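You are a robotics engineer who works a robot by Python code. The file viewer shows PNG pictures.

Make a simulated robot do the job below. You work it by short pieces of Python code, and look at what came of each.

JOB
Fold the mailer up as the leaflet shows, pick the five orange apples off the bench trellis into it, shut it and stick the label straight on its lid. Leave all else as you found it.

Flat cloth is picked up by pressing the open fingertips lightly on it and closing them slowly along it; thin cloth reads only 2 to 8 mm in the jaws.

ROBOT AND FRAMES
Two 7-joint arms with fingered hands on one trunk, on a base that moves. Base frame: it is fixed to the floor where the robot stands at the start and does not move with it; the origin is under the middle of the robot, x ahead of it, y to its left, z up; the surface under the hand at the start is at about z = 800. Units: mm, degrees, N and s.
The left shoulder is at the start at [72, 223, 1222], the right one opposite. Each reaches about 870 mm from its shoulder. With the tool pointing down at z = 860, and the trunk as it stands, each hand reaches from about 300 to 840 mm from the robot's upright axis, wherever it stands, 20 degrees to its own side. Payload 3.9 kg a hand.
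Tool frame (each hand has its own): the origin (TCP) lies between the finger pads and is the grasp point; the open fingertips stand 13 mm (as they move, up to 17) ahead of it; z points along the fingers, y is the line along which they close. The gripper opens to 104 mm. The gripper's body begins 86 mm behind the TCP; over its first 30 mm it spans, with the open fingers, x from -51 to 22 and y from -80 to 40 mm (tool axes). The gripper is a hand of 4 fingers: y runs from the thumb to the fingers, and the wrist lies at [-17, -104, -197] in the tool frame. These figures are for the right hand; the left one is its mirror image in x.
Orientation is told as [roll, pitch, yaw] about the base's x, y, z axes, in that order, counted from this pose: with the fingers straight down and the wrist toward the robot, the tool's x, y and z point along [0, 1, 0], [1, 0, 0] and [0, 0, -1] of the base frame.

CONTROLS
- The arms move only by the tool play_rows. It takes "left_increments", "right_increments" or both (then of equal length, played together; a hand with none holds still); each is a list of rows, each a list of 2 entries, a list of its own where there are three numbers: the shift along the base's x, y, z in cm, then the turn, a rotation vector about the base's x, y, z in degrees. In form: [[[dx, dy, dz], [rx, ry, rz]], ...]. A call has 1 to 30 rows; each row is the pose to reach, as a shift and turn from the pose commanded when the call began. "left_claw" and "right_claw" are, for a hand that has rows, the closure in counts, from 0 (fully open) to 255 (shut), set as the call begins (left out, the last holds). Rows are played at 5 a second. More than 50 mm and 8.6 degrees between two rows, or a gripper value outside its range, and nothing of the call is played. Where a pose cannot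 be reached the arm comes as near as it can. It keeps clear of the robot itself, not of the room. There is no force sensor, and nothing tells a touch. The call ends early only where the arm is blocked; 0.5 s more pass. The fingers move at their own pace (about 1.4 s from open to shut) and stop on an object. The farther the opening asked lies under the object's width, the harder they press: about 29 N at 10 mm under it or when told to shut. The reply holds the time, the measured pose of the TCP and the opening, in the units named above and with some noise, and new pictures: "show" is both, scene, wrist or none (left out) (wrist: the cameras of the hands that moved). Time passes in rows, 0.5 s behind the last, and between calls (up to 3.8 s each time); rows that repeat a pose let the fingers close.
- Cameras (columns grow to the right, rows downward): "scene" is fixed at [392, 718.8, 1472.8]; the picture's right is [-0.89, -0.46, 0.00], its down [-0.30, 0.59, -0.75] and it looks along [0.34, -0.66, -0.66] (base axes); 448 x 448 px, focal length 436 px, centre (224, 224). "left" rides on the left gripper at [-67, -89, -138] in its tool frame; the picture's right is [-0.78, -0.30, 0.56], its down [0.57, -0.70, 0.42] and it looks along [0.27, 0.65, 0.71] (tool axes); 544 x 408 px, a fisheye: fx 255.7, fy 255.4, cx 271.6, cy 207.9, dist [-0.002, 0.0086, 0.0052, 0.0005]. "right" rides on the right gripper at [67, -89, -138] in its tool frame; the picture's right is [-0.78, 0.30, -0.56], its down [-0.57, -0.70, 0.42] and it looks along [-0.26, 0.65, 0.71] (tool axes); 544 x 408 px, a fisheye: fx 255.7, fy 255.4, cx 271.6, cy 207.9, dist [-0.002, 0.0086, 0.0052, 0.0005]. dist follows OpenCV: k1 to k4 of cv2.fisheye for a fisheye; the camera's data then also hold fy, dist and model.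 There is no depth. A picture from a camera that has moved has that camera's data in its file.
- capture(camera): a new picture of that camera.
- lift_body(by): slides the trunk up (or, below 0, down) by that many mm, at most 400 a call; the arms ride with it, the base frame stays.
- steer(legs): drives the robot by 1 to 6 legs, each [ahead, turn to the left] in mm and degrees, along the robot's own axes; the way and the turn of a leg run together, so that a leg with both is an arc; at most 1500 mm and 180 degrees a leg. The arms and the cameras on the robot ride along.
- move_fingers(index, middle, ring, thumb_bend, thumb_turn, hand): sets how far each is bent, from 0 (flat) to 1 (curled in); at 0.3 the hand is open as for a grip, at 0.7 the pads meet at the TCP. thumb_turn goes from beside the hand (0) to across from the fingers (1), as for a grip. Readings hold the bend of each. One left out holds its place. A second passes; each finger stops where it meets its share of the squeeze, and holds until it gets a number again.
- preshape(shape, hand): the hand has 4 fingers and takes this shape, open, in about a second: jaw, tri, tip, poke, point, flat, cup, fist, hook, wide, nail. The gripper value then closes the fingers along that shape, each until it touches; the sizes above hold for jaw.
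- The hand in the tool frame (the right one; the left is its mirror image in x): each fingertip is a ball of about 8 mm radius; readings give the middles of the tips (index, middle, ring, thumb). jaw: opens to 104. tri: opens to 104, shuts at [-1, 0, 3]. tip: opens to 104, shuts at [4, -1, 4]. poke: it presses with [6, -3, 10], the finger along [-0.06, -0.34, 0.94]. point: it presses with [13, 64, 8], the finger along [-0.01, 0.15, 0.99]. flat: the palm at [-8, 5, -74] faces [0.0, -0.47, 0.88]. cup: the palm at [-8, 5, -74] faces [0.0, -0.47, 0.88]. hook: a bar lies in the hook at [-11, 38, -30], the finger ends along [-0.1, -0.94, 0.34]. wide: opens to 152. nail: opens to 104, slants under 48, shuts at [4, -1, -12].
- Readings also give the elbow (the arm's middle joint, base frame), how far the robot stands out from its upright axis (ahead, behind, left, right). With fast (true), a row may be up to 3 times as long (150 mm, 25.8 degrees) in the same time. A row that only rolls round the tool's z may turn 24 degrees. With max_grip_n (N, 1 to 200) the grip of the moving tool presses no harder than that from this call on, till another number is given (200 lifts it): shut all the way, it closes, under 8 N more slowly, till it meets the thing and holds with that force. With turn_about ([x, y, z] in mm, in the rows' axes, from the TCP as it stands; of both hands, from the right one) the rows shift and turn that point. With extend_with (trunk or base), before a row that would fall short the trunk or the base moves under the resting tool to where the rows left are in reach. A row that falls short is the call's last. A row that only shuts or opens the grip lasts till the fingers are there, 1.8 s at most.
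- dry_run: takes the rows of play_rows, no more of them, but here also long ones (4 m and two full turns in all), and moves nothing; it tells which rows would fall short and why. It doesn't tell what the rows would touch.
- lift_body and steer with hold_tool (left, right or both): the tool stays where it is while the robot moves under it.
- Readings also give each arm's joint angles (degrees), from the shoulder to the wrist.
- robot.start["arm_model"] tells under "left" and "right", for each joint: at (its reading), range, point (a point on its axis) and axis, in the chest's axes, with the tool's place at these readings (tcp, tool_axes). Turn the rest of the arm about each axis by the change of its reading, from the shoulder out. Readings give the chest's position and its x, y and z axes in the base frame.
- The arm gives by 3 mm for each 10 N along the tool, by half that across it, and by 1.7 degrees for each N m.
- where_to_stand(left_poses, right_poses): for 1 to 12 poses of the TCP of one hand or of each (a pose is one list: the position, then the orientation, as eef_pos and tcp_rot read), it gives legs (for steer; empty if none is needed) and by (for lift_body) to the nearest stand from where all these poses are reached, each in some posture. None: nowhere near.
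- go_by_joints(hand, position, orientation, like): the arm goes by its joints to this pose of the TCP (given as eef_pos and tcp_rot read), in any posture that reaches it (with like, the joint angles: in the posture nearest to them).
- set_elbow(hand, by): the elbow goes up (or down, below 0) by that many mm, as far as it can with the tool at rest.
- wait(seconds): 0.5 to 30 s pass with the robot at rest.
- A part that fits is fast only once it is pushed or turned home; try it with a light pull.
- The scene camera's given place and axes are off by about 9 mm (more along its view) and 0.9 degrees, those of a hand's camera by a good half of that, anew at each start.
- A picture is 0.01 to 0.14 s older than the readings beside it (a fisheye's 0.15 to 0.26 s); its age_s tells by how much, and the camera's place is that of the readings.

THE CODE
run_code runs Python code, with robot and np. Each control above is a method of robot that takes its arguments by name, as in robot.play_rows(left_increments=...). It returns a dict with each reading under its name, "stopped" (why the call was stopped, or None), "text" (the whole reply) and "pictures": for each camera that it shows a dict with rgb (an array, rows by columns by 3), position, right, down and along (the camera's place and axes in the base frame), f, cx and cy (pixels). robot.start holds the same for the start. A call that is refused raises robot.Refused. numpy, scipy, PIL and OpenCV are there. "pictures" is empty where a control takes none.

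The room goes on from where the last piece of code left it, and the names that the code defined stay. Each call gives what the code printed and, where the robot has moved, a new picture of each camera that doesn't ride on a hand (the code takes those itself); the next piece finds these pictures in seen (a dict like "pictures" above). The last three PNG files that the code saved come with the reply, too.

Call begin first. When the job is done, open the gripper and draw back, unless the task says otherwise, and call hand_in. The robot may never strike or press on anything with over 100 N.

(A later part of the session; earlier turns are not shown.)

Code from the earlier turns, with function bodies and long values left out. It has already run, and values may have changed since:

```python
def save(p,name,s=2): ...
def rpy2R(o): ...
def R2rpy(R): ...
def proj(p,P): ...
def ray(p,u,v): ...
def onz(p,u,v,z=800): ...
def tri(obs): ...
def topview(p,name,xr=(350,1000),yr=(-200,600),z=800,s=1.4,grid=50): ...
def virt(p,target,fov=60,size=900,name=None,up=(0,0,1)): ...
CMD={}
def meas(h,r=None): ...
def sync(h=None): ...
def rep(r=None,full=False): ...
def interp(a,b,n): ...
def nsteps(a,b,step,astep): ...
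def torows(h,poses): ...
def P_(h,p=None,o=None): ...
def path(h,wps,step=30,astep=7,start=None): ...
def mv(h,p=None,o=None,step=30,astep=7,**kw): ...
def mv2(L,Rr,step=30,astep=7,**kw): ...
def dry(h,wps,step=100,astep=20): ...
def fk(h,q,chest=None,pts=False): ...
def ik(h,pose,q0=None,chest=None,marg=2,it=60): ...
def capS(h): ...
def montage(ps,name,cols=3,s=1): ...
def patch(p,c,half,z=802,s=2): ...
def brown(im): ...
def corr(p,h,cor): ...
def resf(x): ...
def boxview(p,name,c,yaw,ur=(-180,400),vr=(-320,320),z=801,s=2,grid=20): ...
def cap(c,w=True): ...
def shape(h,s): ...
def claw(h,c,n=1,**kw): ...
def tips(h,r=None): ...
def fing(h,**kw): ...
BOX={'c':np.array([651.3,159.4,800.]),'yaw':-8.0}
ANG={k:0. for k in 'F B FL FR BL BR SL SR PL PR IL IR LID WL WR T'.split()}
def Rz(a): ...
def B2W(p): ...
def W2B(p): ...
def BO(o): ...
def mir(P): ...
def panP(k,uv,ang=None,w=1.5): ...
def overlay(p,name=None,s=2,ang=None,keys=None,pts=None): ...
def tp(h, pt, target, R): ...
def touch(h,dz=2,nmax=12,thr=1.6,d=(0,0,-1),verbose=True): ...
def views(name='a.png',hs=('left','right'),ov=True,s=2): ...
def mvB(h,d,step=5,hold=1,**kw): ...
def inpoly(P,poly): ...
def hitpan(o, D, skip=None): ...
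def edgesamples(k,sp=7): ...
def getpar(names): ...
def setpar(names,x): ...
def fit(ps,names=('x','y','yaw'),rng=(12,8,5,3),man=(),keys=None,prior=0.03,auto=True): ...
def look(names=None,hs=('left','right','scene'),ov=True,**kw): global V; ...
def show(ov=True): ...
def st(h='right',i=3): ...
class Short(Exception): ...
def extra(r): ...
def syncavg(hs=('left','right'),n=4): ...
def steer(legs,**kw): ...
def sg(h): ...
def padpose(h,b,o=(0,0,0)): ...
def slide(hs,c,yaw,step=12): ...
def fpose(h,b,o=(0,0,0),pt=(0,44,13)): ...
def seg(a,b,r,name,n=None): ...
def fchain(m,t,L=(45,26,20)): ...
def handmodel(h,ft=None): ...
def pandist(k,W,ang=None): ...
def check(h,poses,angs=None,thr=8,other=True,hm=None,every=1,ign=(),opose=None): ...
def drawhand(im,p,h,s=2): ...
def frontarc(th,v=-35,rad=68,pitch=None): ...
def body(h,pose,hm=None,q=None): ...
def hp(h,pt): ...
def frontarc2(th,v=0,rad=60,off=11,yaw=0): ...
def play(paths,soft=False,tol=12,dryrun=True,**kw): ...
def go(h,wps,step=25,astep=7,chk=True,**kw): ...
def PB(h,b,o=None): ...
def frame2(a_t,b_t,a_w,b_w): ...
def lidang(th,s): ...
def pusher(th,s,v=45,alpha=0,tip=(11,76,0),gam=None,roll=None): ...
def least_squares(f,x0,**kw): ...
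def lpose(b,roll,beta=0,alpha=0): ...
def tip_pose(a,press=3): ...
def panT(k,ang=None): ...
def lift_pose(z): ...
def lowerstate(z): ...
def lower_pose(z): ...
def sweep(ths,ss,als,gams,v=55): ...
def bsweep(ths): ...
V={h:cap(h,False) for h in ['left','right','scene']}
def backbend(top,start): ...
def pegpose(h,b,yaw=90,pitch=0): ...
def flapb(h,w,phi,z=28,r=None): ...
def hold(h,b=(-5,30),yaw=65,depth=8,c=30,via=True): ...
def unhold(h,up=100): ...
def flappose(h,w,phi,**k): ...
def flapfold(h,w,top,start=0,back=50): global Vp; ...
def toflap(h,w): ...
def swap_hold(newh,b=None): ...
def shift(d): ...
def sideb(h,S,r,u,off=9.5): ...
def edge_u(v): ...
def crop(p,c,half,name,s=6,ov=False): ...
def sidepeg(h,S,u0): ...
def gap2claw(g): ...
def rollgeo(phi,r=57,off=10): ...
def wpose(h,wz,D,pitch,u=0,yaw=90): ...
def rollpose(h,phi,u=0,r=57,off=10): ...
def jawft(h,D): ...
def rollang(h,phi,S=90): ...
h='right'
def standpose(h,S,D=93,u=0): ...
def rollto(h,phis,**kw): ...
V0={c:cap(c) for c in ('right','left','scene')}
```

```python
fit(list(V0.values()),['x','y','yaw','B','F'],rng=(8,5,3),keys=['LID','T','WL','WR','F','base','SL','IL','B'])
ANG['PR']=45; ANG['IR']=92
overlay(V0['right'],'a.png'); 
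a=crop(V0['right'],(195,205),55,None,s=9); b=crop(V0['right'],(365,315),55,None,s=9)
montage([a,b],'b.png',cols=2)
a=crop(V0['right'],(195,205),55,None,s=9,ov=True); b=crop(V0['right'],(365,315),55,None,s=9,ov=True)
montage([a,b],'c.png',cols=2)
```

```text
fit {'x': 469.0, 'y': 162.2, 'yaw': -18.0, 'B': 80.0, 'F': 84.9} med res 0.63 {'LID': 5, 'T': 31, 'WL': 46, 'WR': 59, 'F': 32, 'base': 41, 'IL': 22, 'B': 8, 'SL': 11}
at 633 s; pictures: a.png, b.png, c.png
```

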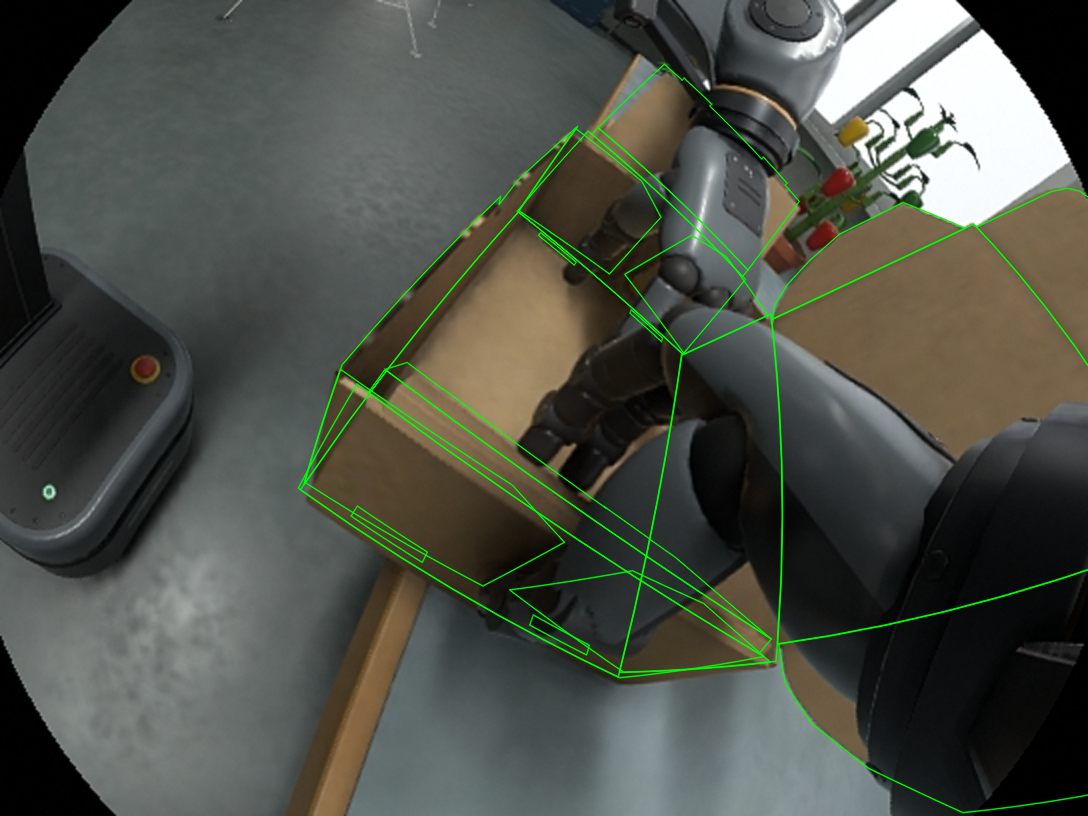

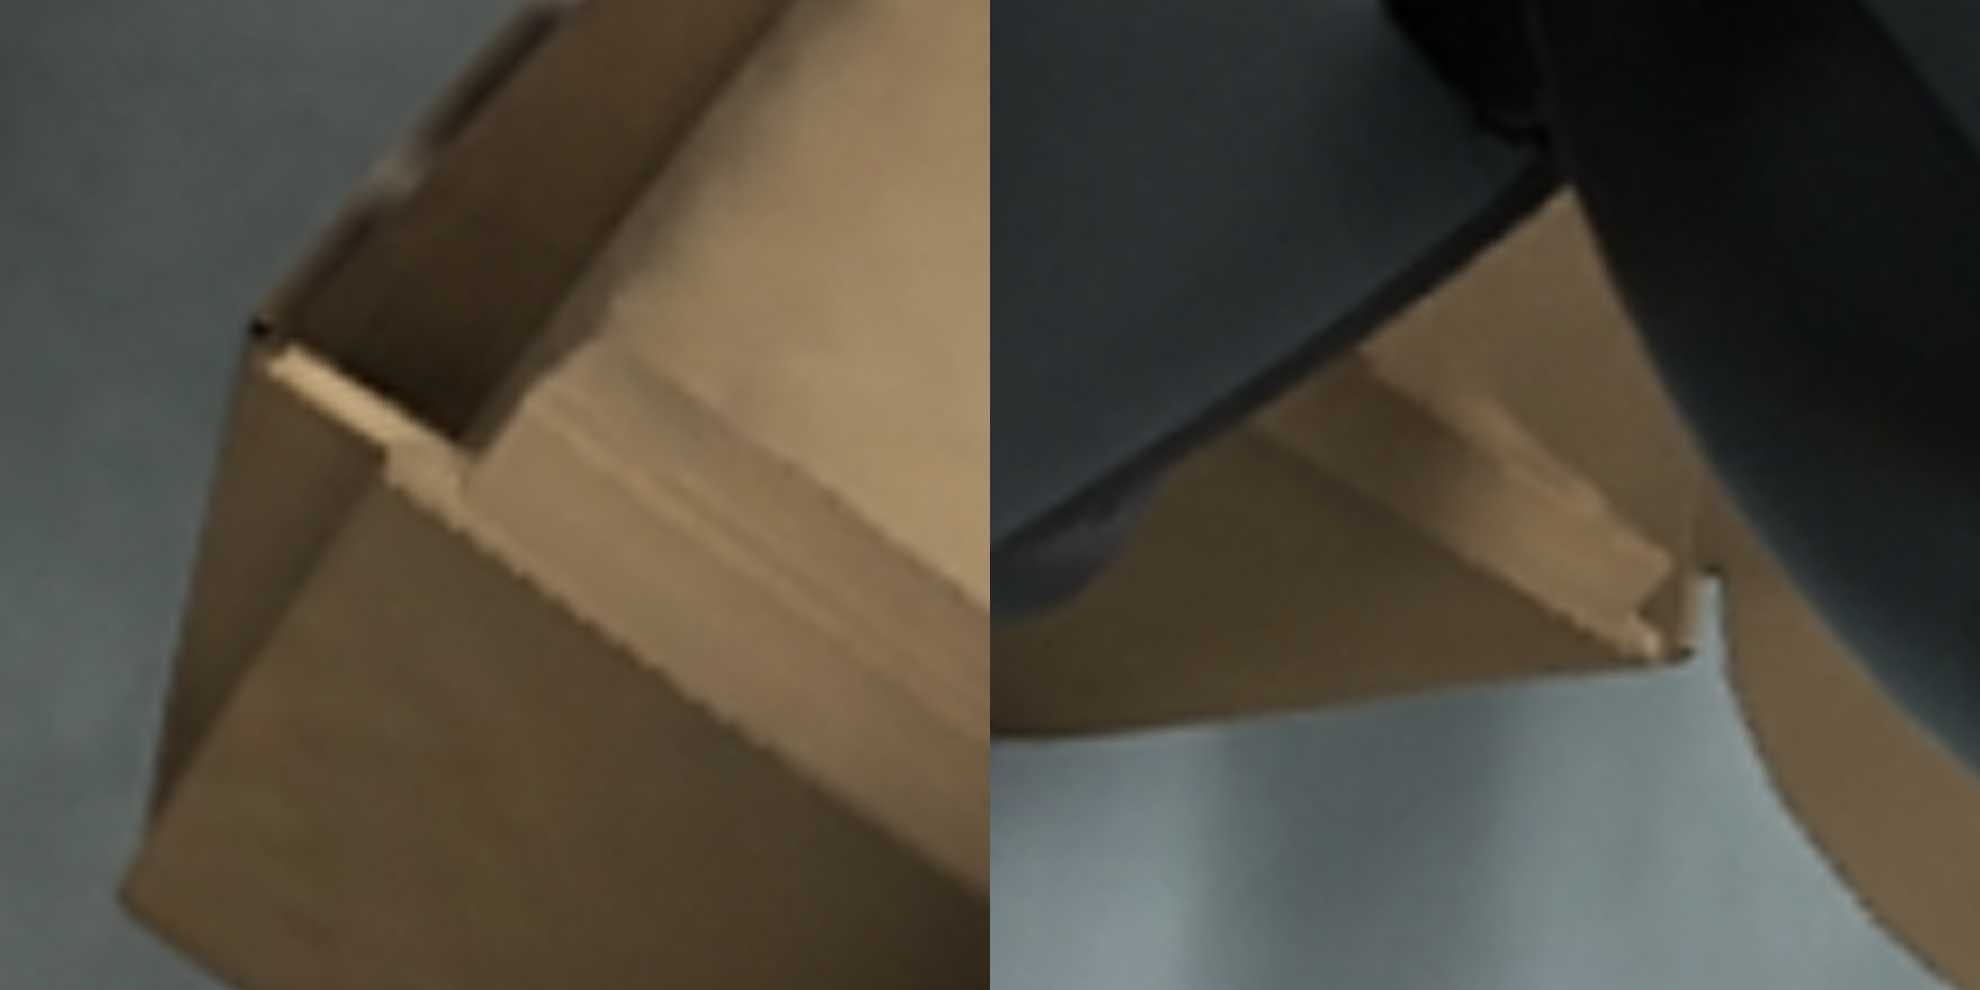

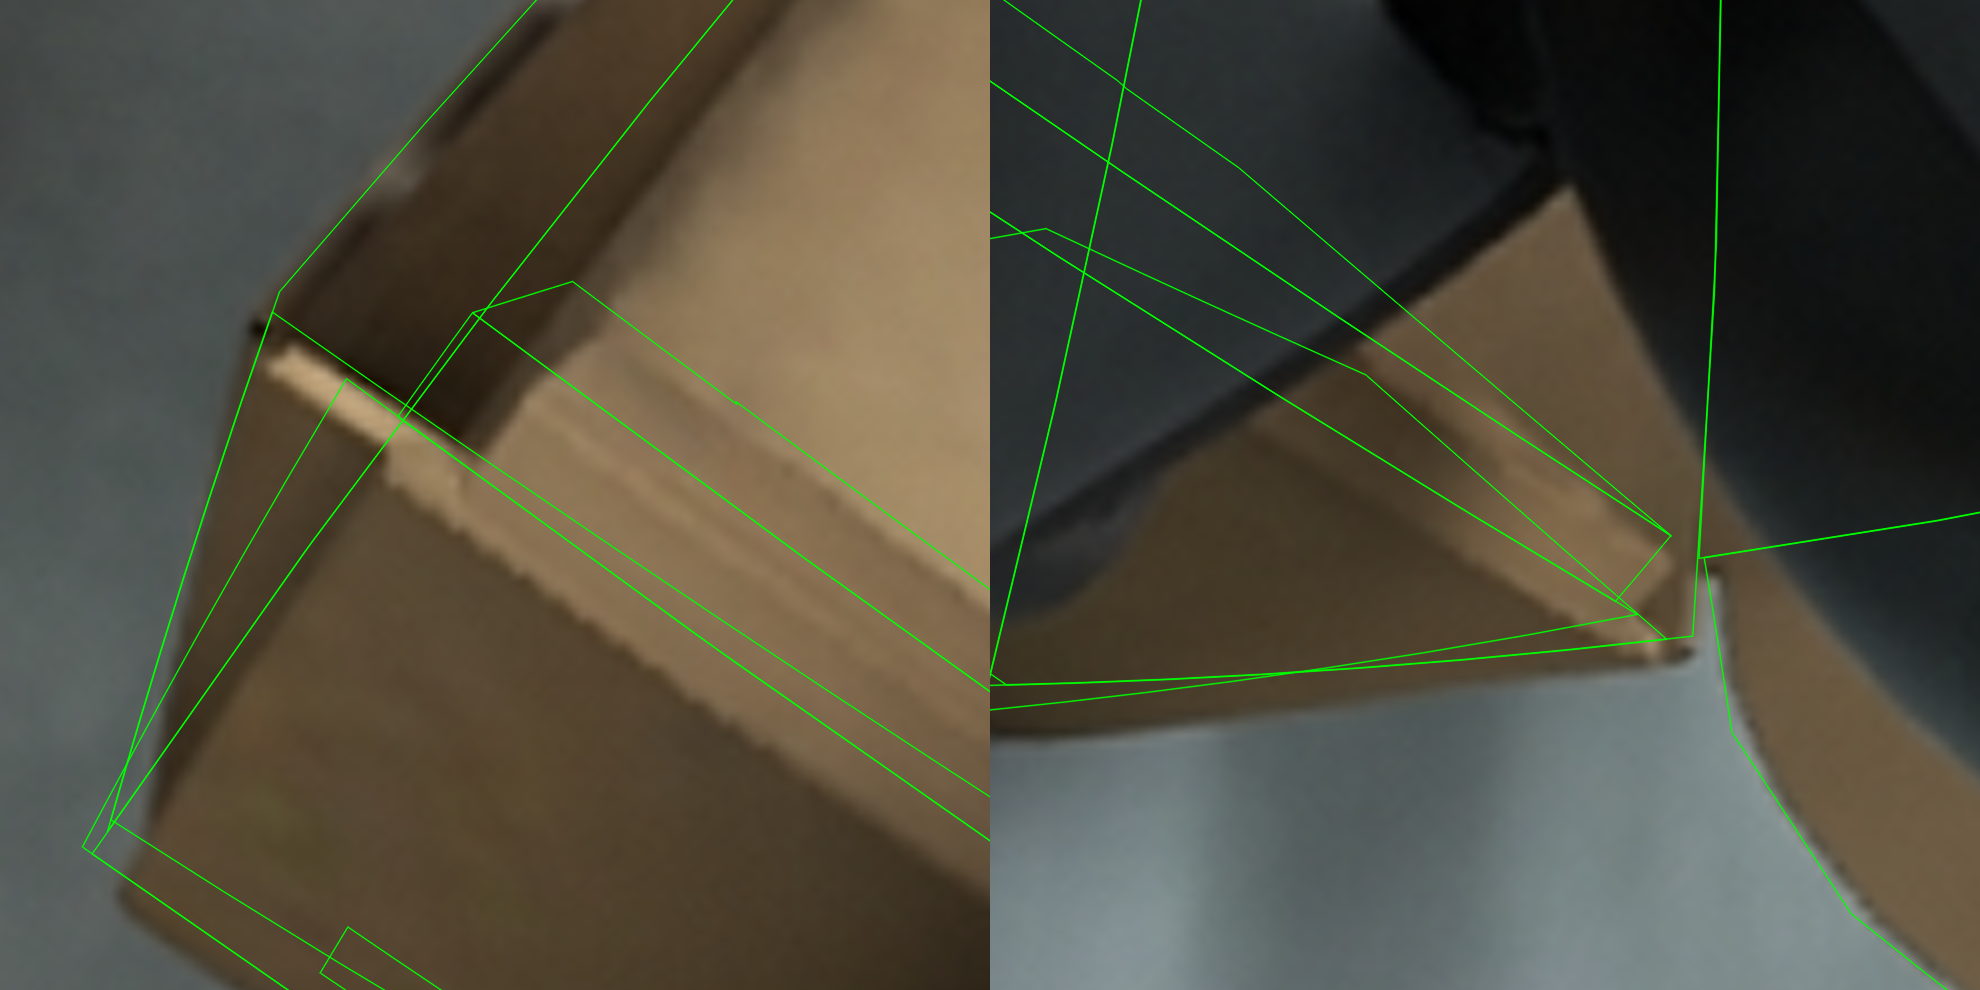

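```python
BOX['c']=np.array([473.4,161.9,800.]); BOX['yaw']=-18.1; ANG['F']=82; ANG['B']=84
def prepose(h,S,phi=90,D=93,pitch=-20,off=10):
    wz=rollgeo(phi,off=off)-[125,1.5]; t=np.radians(90-S)
    wz=np.array([[np.cos(t),np.sin(t)],[-np.sin(t),np.cos(t)]])@wz+[125,1.5]
    return wpose(h,wz,D,pitch)
rollto(h,[130,118,105,92])
claw(h,gap2claw(93-16),1)
w=path(h,[prepose(h,S) for S in (90,80,70,60,50)],step=10)
w+=path(h,[(w[-1][0]+[0,0,50],w[-1][1]),PB(h,[-30,-260,190],[0,0,65])],start=w[-1],step=20)
play({h:w})
ANG.update(SR=56,PR=25,IR=60)
look(['x','y','yaw','B','F'],hs=('right','left','scene'),rng=(8,5,3),keys=['LID','T','WL','WR','F','base','SL','IL','B','SR']); rep()
```

```text
130 D 67 mid [-67.  53.] want [69. 54.] th [-135.   45.] err [-1.7  1.2 -1.3]
118 D 73 mid [-66.  66.] want [64. 66.] th [-136.   53.] err [-1.  -0.4  0.9]
105 D 77 mid [-61.  79.] want [62. 80.] th [-138.   56.] err [-1.2  0.6 -0.1]
92 D 78 mid [-62.  92.] want [63. 93.] th [-140.   66.] err [-1.5 -0.3 -0.6]
fit {'x': 469.1, 'y': 162.4, 'yaw': -18.1, 'B': 80.0, 'F': 83.9} med res 0.53 {'T': 57, 'WL': 48, 'F': 9, 'base': 35, 'SL': 11, 'IL': 31, 'SR': 4, 'LID': 3, 'WR': 50, 'B': 2}
left [481.3 213.7 813.9] [  0.4  -1.  -83.1] gap 86.9 err [-0.7 -0.1  7.4] [-0.9 -0.5  0. ]
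right [363.8 -75.2 989.2] [-0.1  0.  46.8] gap 77.8 err [-0.3  0.7 -0.8] [-0.1 -0.1 -0.1]
t 644.5 base [-65.3, 294.8, -14.0] chest [-67.3, 294.1, 1188.7] stopped None
at 644 s; pictures: scene, right.png, left.png, scene.png
```

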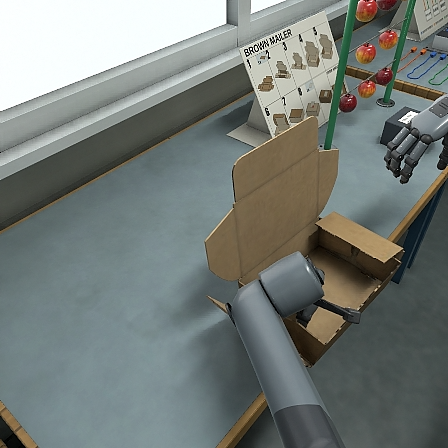

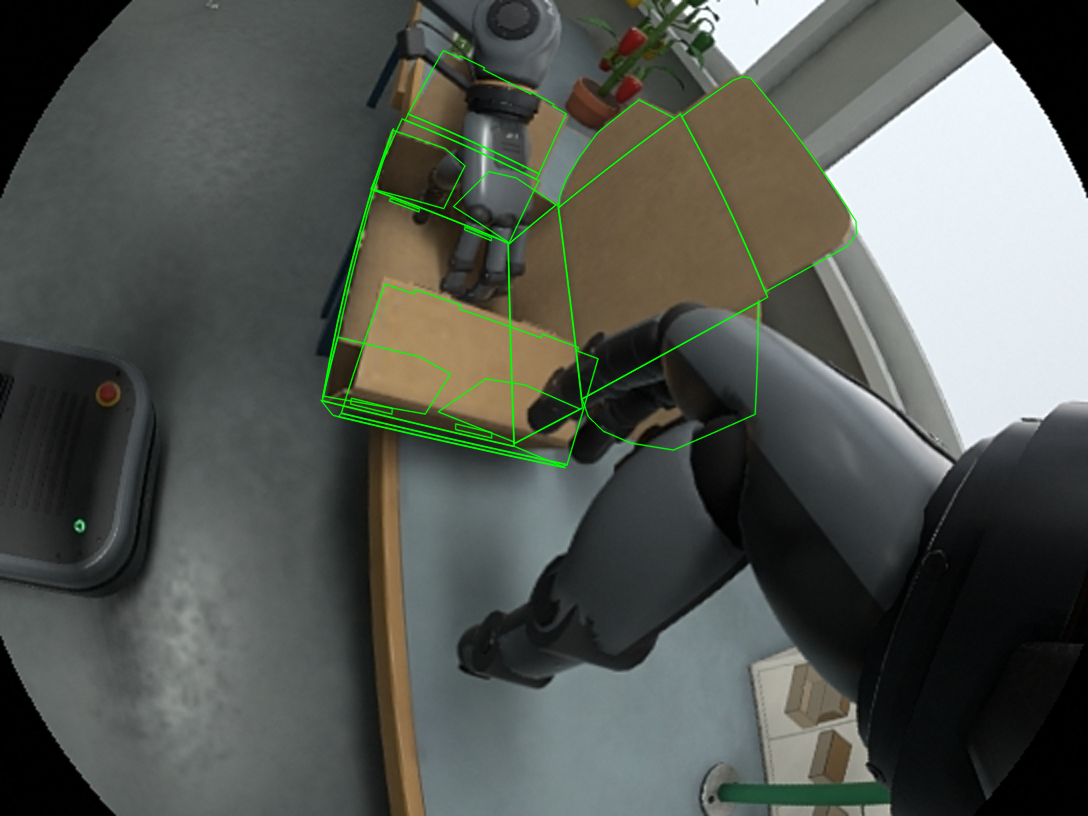

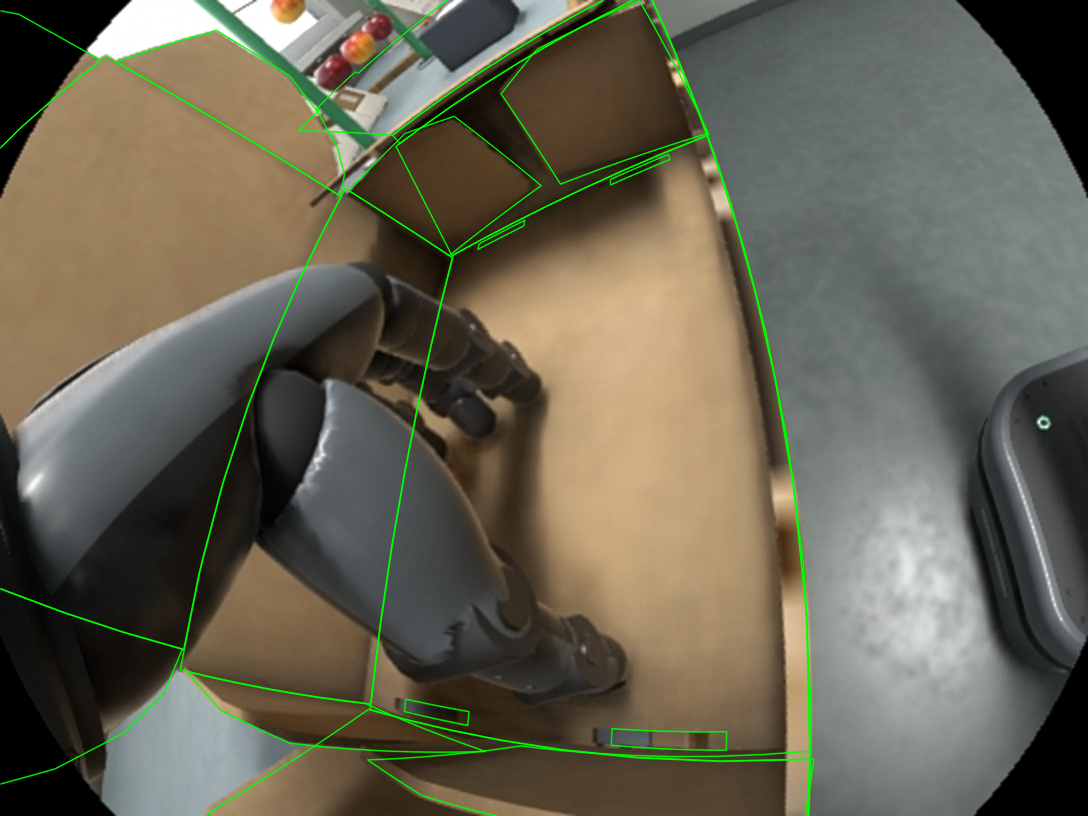

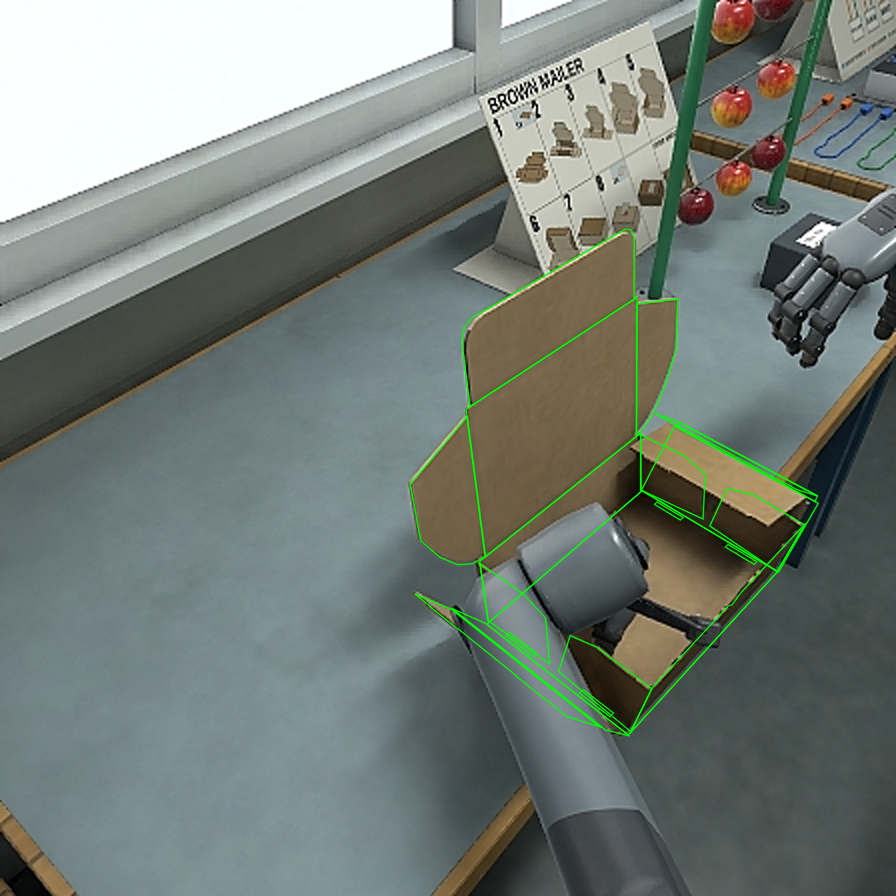

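```python
BOX['c']=np.array([473.4,161.9,800.]); BOX['yaw']=-18.1
ANG.update(SR=68,PR=35,IR=60)
fit(list(V.values()),['B','LID','F','T'],rng=(8,5,3),keys=['LID','T','WL','WR','F','B'])
fit([],['SR','IR'],auto=False,man=[(V['left'],'IR',(76,-287.5),(312,205)),(V['scene'],'IR',(76,-287.5),(631,446)),(V['scene'],'IR',(-76,-287.5),(770,524)),(V['right'],'IR',(-76,-287.5),(385,281)),(V['scene'],'PR',(79,-211),(668,421)),(V['right'],'PR',(-79,-211),(355,390))])
show()
```

```text
fit {'B': 81.4, 'LID': 0.1, 'F': 79.9, 'T': 1.7} med res 0.48 {'T': 57, 'WL': 48, 'WR': 53, 'F': 4, 'B': 3, 'LID': 3}
fit {'SR': 64.7, 'IR': 69.5} med res 1.05 {}
at 644 s; pictures: right.png, left.png, scene.png
```

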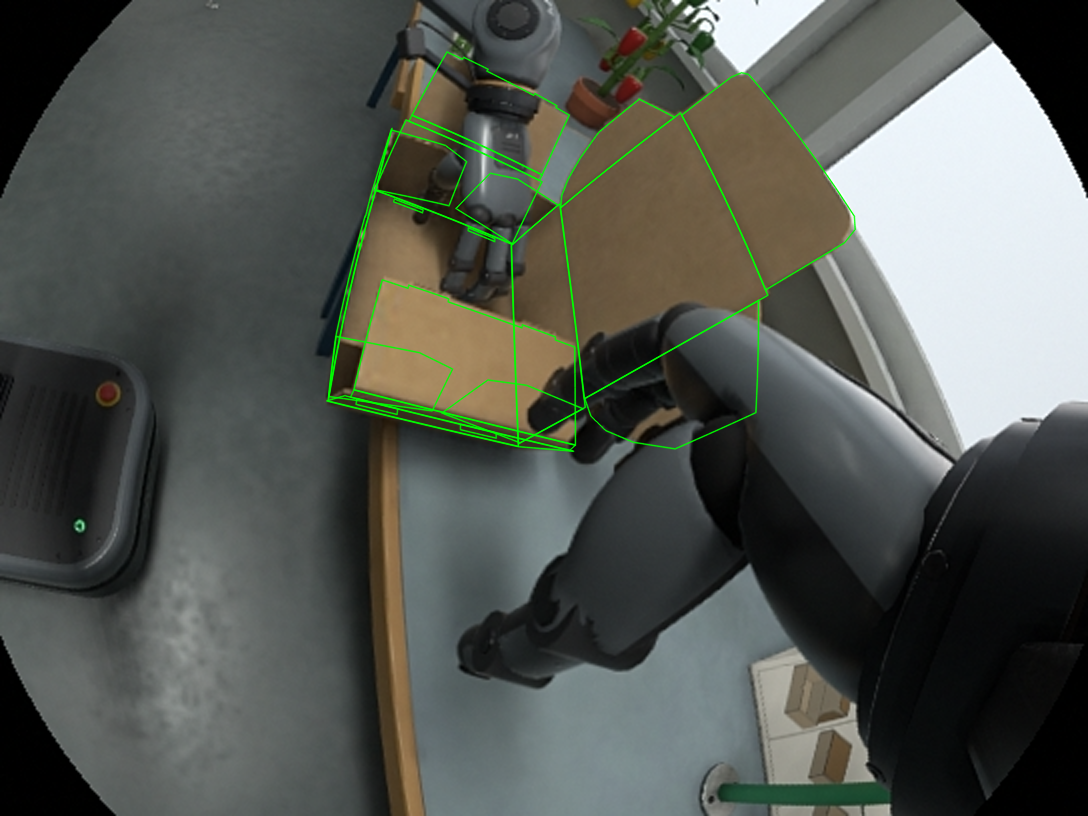

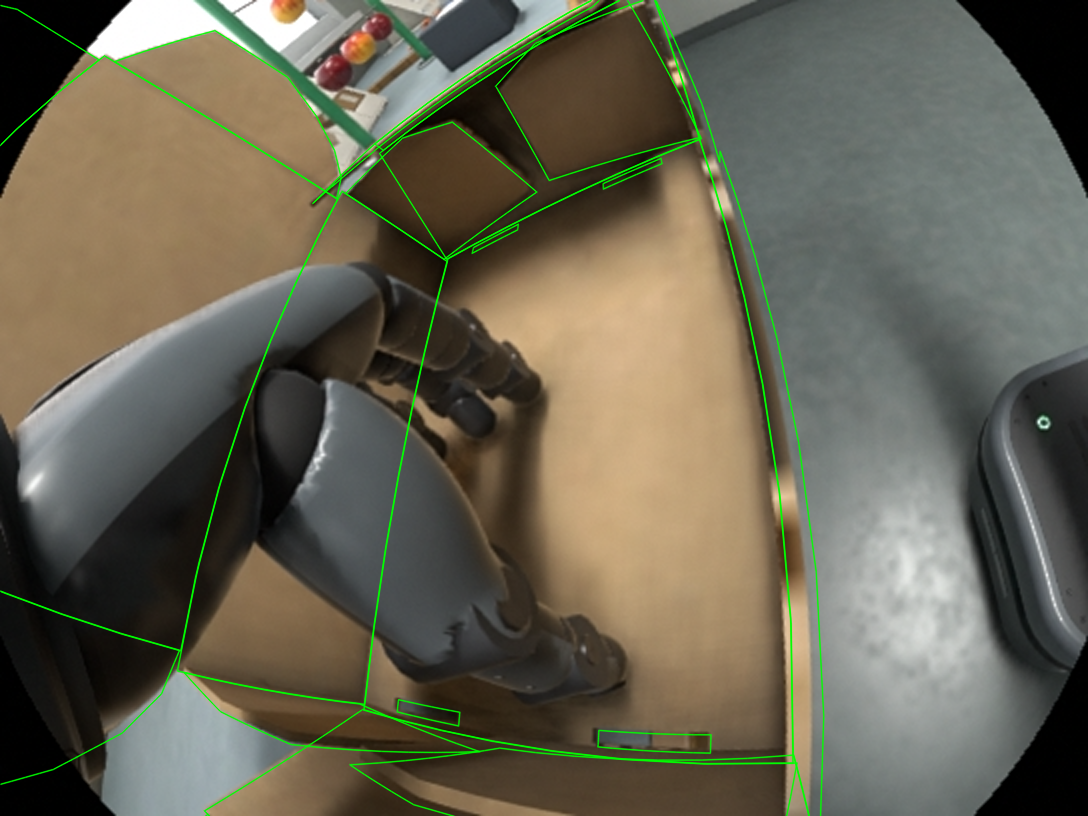

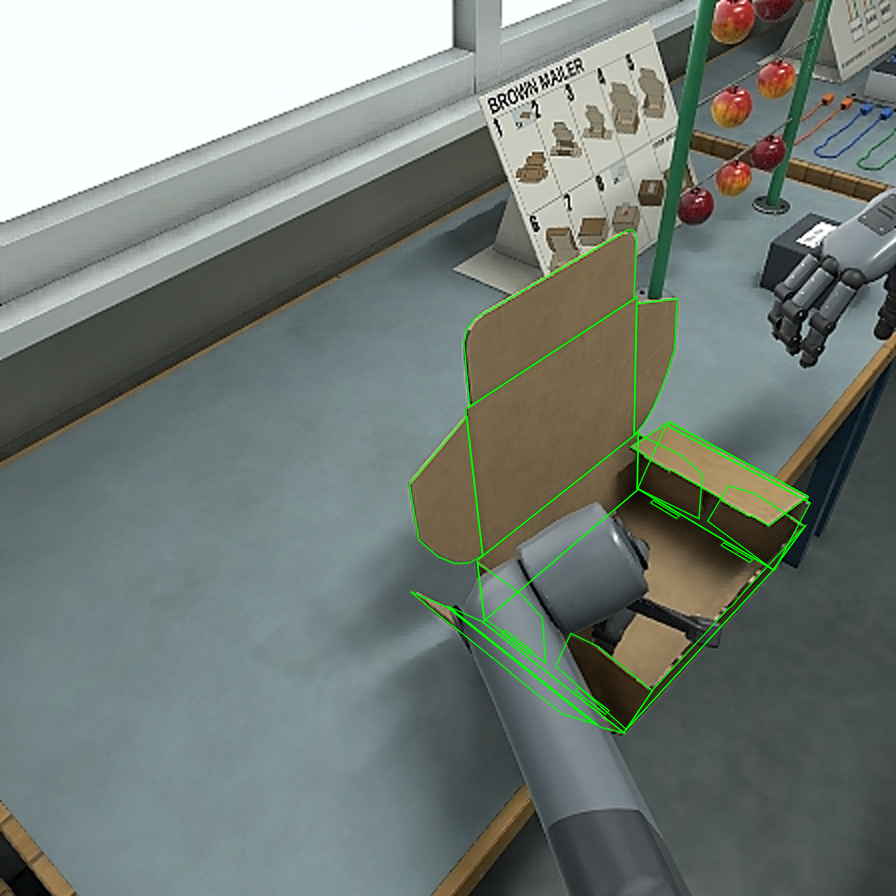

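```python
ANG['F']=82; ANG['T']=0.5
shape(h,'point'); fing(h,index=0); fing(h,index=0)
wB=path(h,[pegpose(h,[60,-250,190],85,0),pegpose(h,[135,-230,175],88,0),pegpose(h,[135,-155,172],90,0),pegpose(h,[120,-155,172],90,0)],20,6)
check(h,wB)
wB2=path(h,[pegpose(h,[89,-155,172],90,0)],4,start=wB[-1])
print(robot.dry_run(right_increments=torows(h,(wB+wB2)[-28:]))['text'])
play({h:wB}); play({h:wB2+[wB2[-1]]})
ANG['B']=90; look(['B'],rng=(8,5,3),keys=['LID','T','WL','WR']); rep()
go(h,[pegpose(h,[125,-155,172],90,0),pegpose(h,[125,-240,175],88,0)],step=15,chk=False)
look(['B'],rng=(8,5,3),keys=['LID','T','WL','WR']); rep()
```

```text
check right 17 {'WR/index1': (-0.4, 16), 'WR/index2': (-0.9, 16), 'WR/index3': (0.2, 16), 'WR/indextip': (1.1, 16)} q [ 60.  43. -32.  55.  94. -90. -70.]
every row is in reach
right fingertips at the last pose, as now bent (base frame): [[509.0, -9.0, 975.0], [503.0, -117.0, 1005.0], [520.0, -126.0, 1010.0], [486.0, -71.0, 975.0]]
fit {'B': 90.9} med res 1.01 {'WL': 46, 'WR': 50, 'LID': 3, 'T': 72}
left [483.4 211.7 815.4] [  0.2  -0.7 -83.1] gap 89.9 err [ 1.4 -2.1  8.9] [-0.7 -0.3  0. ]
right [ 493.3 -107.   949. ] [-0.1  0.  71.6] gap 46.4 err [-2.5  0.4  0. ] [-0.  -0.1 -0.3]
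t 655.0 base [-65.3, 294.8, -14.0] chest [-66.9, 294.2, 1191.9] stopped None
fit {'B': 91.0} med res 0.89 {'WL': 35, 'WR': 59, 'LID': 3, 'T': 44}
left [483.4 211.7 815.5] [  0.2  -0.7 -83.2] gap 89.9 err [ 1.4 -2.1  9. ] [-0.7 -0.3 -0.1]
right [ 499.2 -198.7  951.9] [ 0.2  0.3 70. ] gap 49.7 err [-1.2  0.1 -0.1] [-0.2  0.3  0.1]
t 657.8 base [-65.3, 294.8, -14.0] chest [-66.9, 294.2, 1191.9] stopped None
at 658 s; pictures: scene, left.png, right.png, scene.png
```

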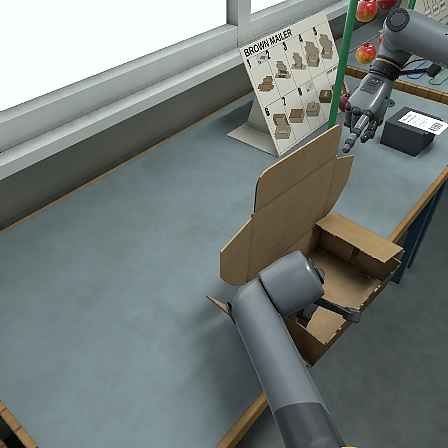

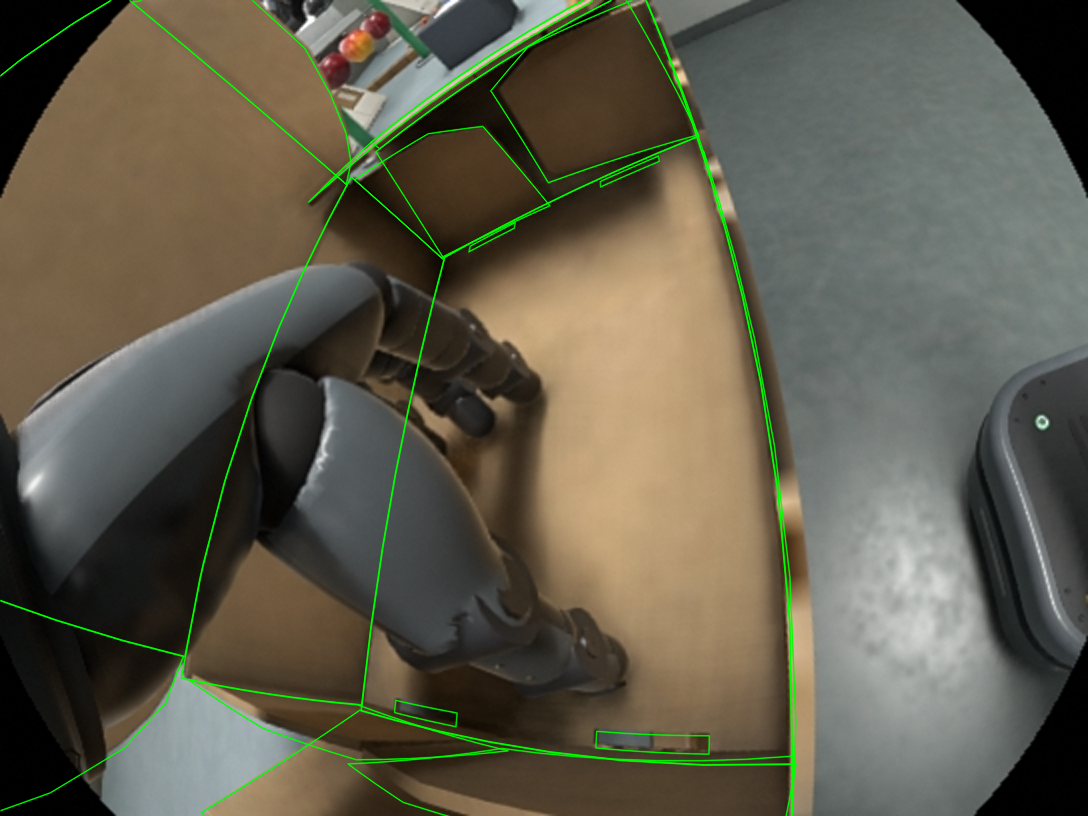

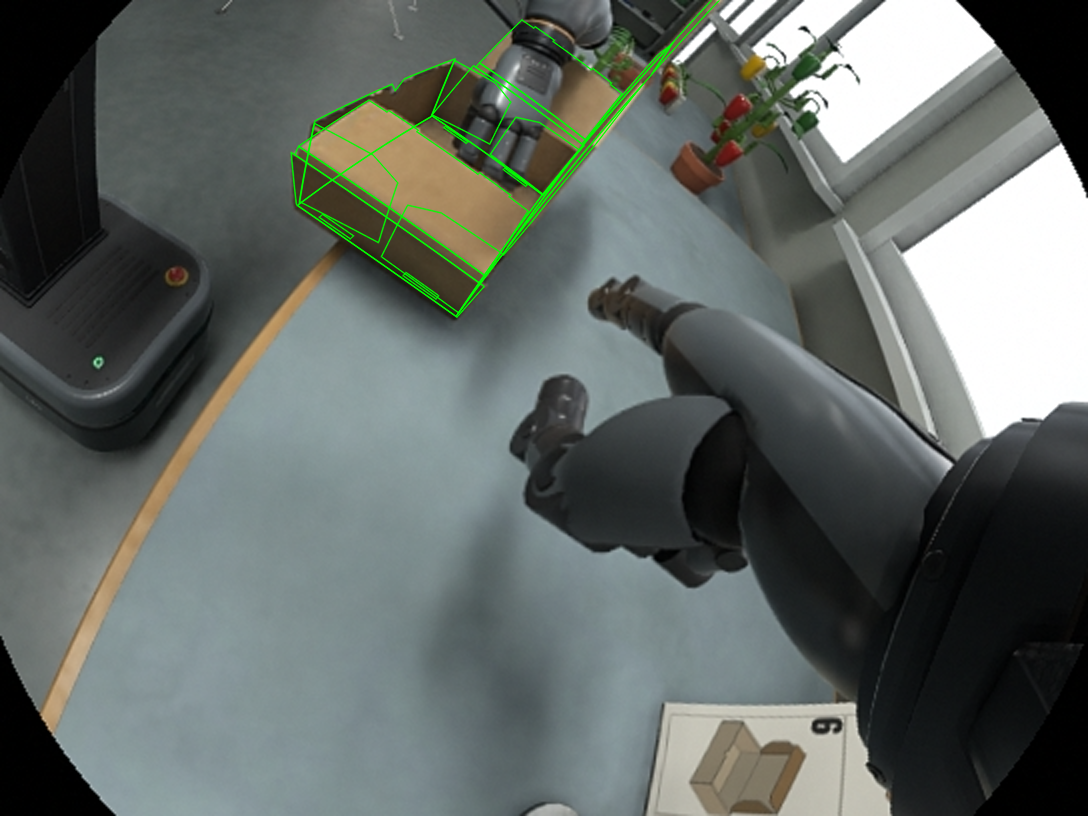

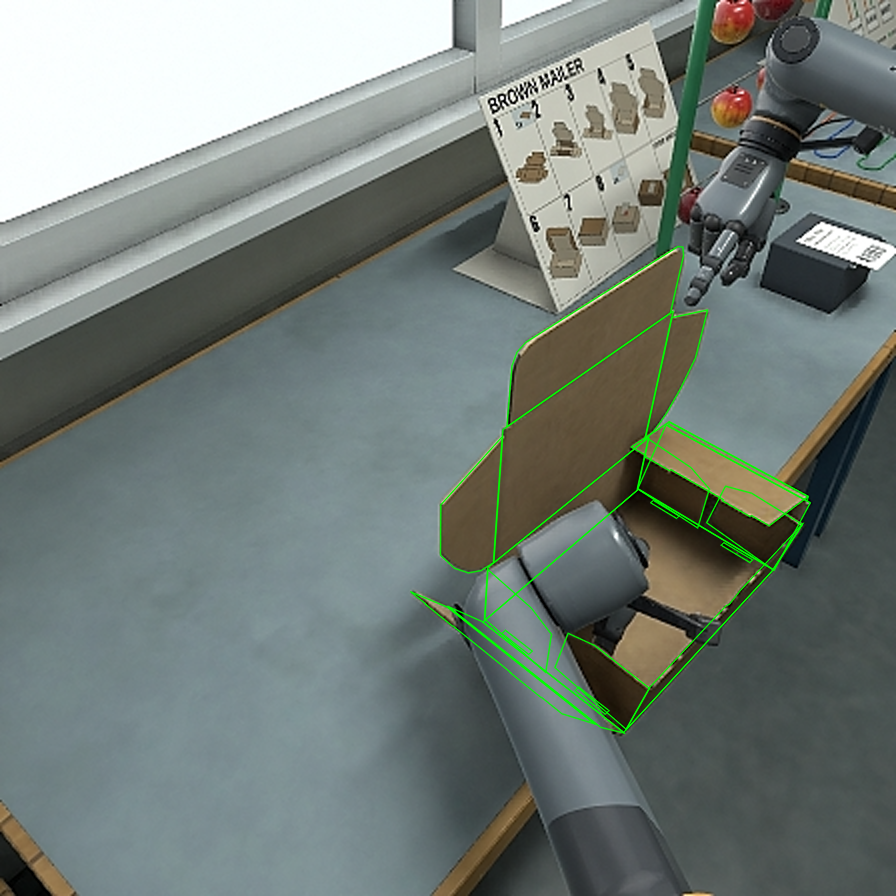

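```python
wF=path(h,[pegpose(h,[20,-250,175],75,0),pegpose(h,[-130,-190,130],45,-5),pegpose(h,[-125,-65,66],25,-15),pegpose(h,[-106,-65,64],25,-15)],22,6)
check(h,wF)
wF2=path(h,[pegpose(h,[-91,-65,63],25,-15)],3,start=wF[-1])
print(robot.dry_run(right_increments=torows(h,(wF+wF2)[-28:]))['text'])
play({h:wF}); 
look(['F'],rng=(6,3),keys=['F']); print(W2B(tips(h)[0]))
```

```text
check right 25 {'IK': (-28.6, 15), 'F/indextip': (5.9, 24)} q [  70.   68. -132.  136.  -32.  -63.  123.]
right hand would fall short: row 12, 13, 14, 15, 16, 17, 18 (row 12: joint 1, 4 at its end (1 is at the shoulder); short by 9.0 mm and 1.0 degrees; another posture of the arm reaches the last pose; with extend_with the robot looks for a place from which the rows are in reach)
right fingertips at the last pose, as now bent (base frame): [[366.0, 130.0, 864.0], [263.0, 89.0, 869.0], [262.0, 70.0, 873.0], [304.0, 125.0, 850.0]]
DRY 0 right hand would fall short: row 15, 16, 17, 18, 19, 20, 21 (row 15: joint 1, 4 at its end (1 is at the shoulder); short by 9.0 mm and 1.0 degrees; another posture of the arm reaches the last pose; with extend_with the robot looks for a place from which the rows are in reach)
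right fingertips at the last pose, as now bent (base frame): [[352.0, 135.0, 865.0], [249.0, 94.0, 870.0], [247.0, 75.0, 874.0], [290.0, 129.0, 851.0]]
Traceback (most recent call last):
  File "code102", line 5, in <module>
    play({h:wF});
    ~~~~^^^^^^^^
  File "code44", line 12, in play
    raise Short()
Short
at 658 s; pictures: scene
```

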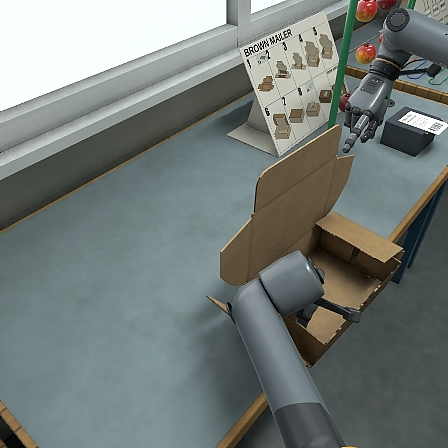

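```python
wF=path(h,[pegpose(h,[20,-250,175],75,10),pegpose(h,[-110,-190,130],50,25),pegpose(h,[-120,-85,66],35,25),pegpose(h,[-106,-85,64],35,25)],22,6)
check(h,wF)
wF2=path(h,[pegpose(h,[-91,-85,63],35,25)],3,start=wF[-1])
play({h:wF}); 
look(['F'],rng=(6,3),keys=['F']); print(W2B(tips(h)[0])); check(h,wF2,[dict(ANG,F=90)]*len(wF2))
```

```text
check right 23 {'IK': (-3.7, 17), 'F/index2': (2.9, 22), 'F/index3': (3.1, 22), 'F/indextip': (5.6, 22)} q [   7.   31.  -31.  138.   31. -111.   22.]
fit {'F': 81.0} med res 0.15 {'F': 19}
[-106.4  -83.4   63.7]
check right 6 {'F/index2': (-1.6, 5), 'F/index3': (-1.0, 5), 'F/indextip': (-0.4, 5), 'IR/index2': (4.6, 5), 'IR/index3': (7.3, 5)} q [  12.   37.  -32.  136.   38. -106.   26.]
at 663 s; pictures: scene, left.png, right.png, scene.png
```

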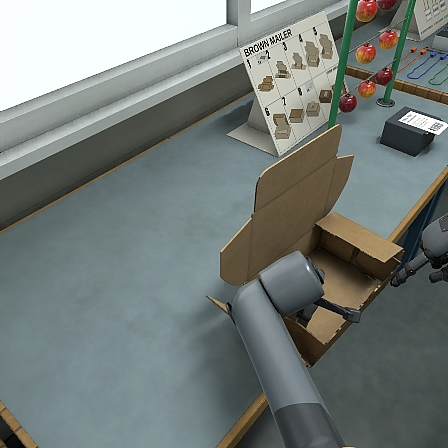

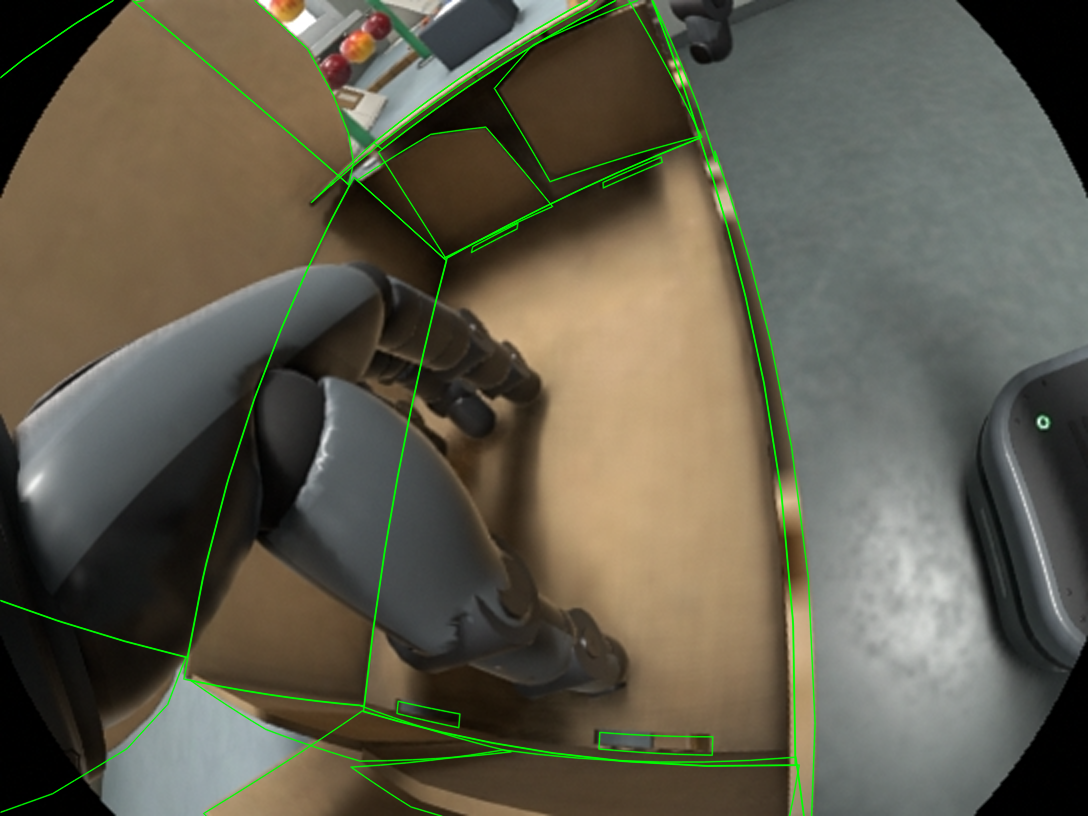

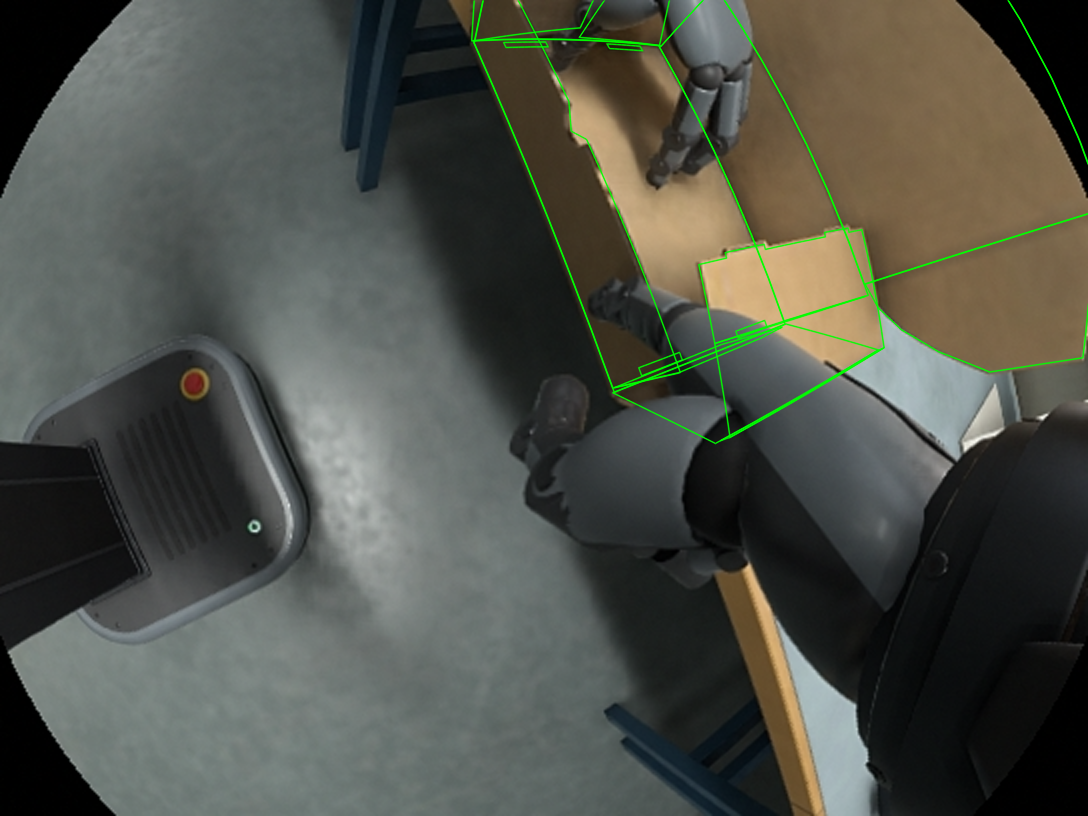

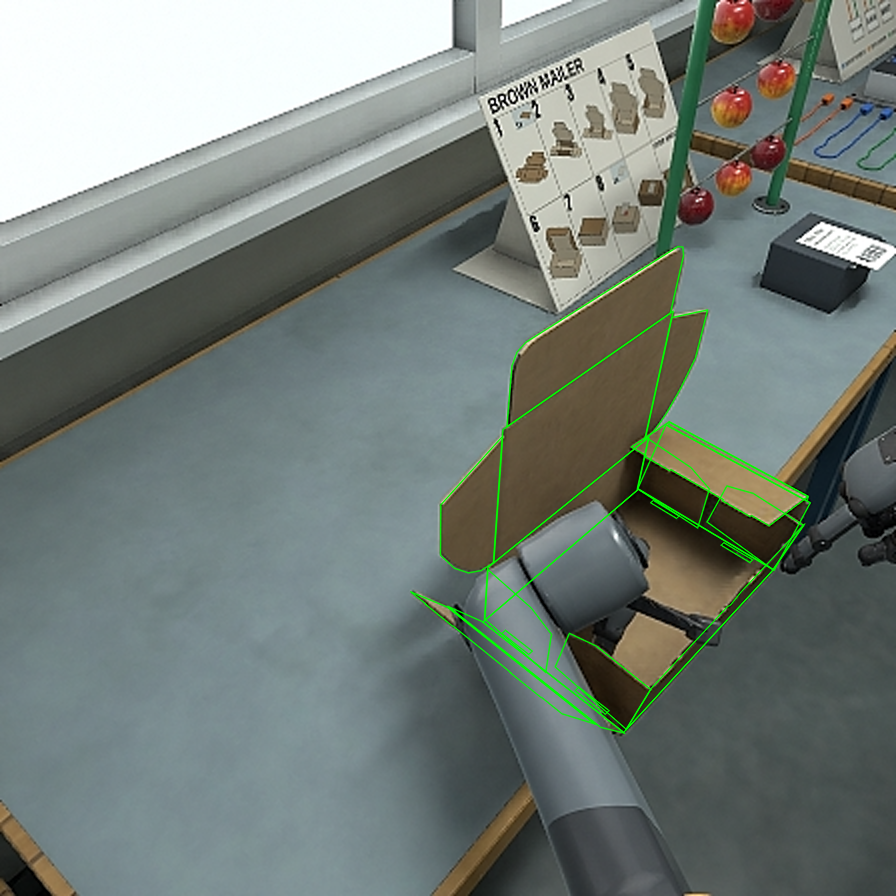

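```python
play({h:wF2+[wF2[-1]]}); print(W2B(tips(h)[0]))
go(h,[pegpose(h,[-106,-85,64],35,25)],step=5,chk=False)
ANG['F']=88
look(['F'],rng=(6,3),keys=['F'])
```

```text
[-90.  -82.3  64.4]
fit {'F': 88.0} med res 0.5 {'F': 62}
at 667 s; pictures: scene, left.png, right.png, scene.png
```

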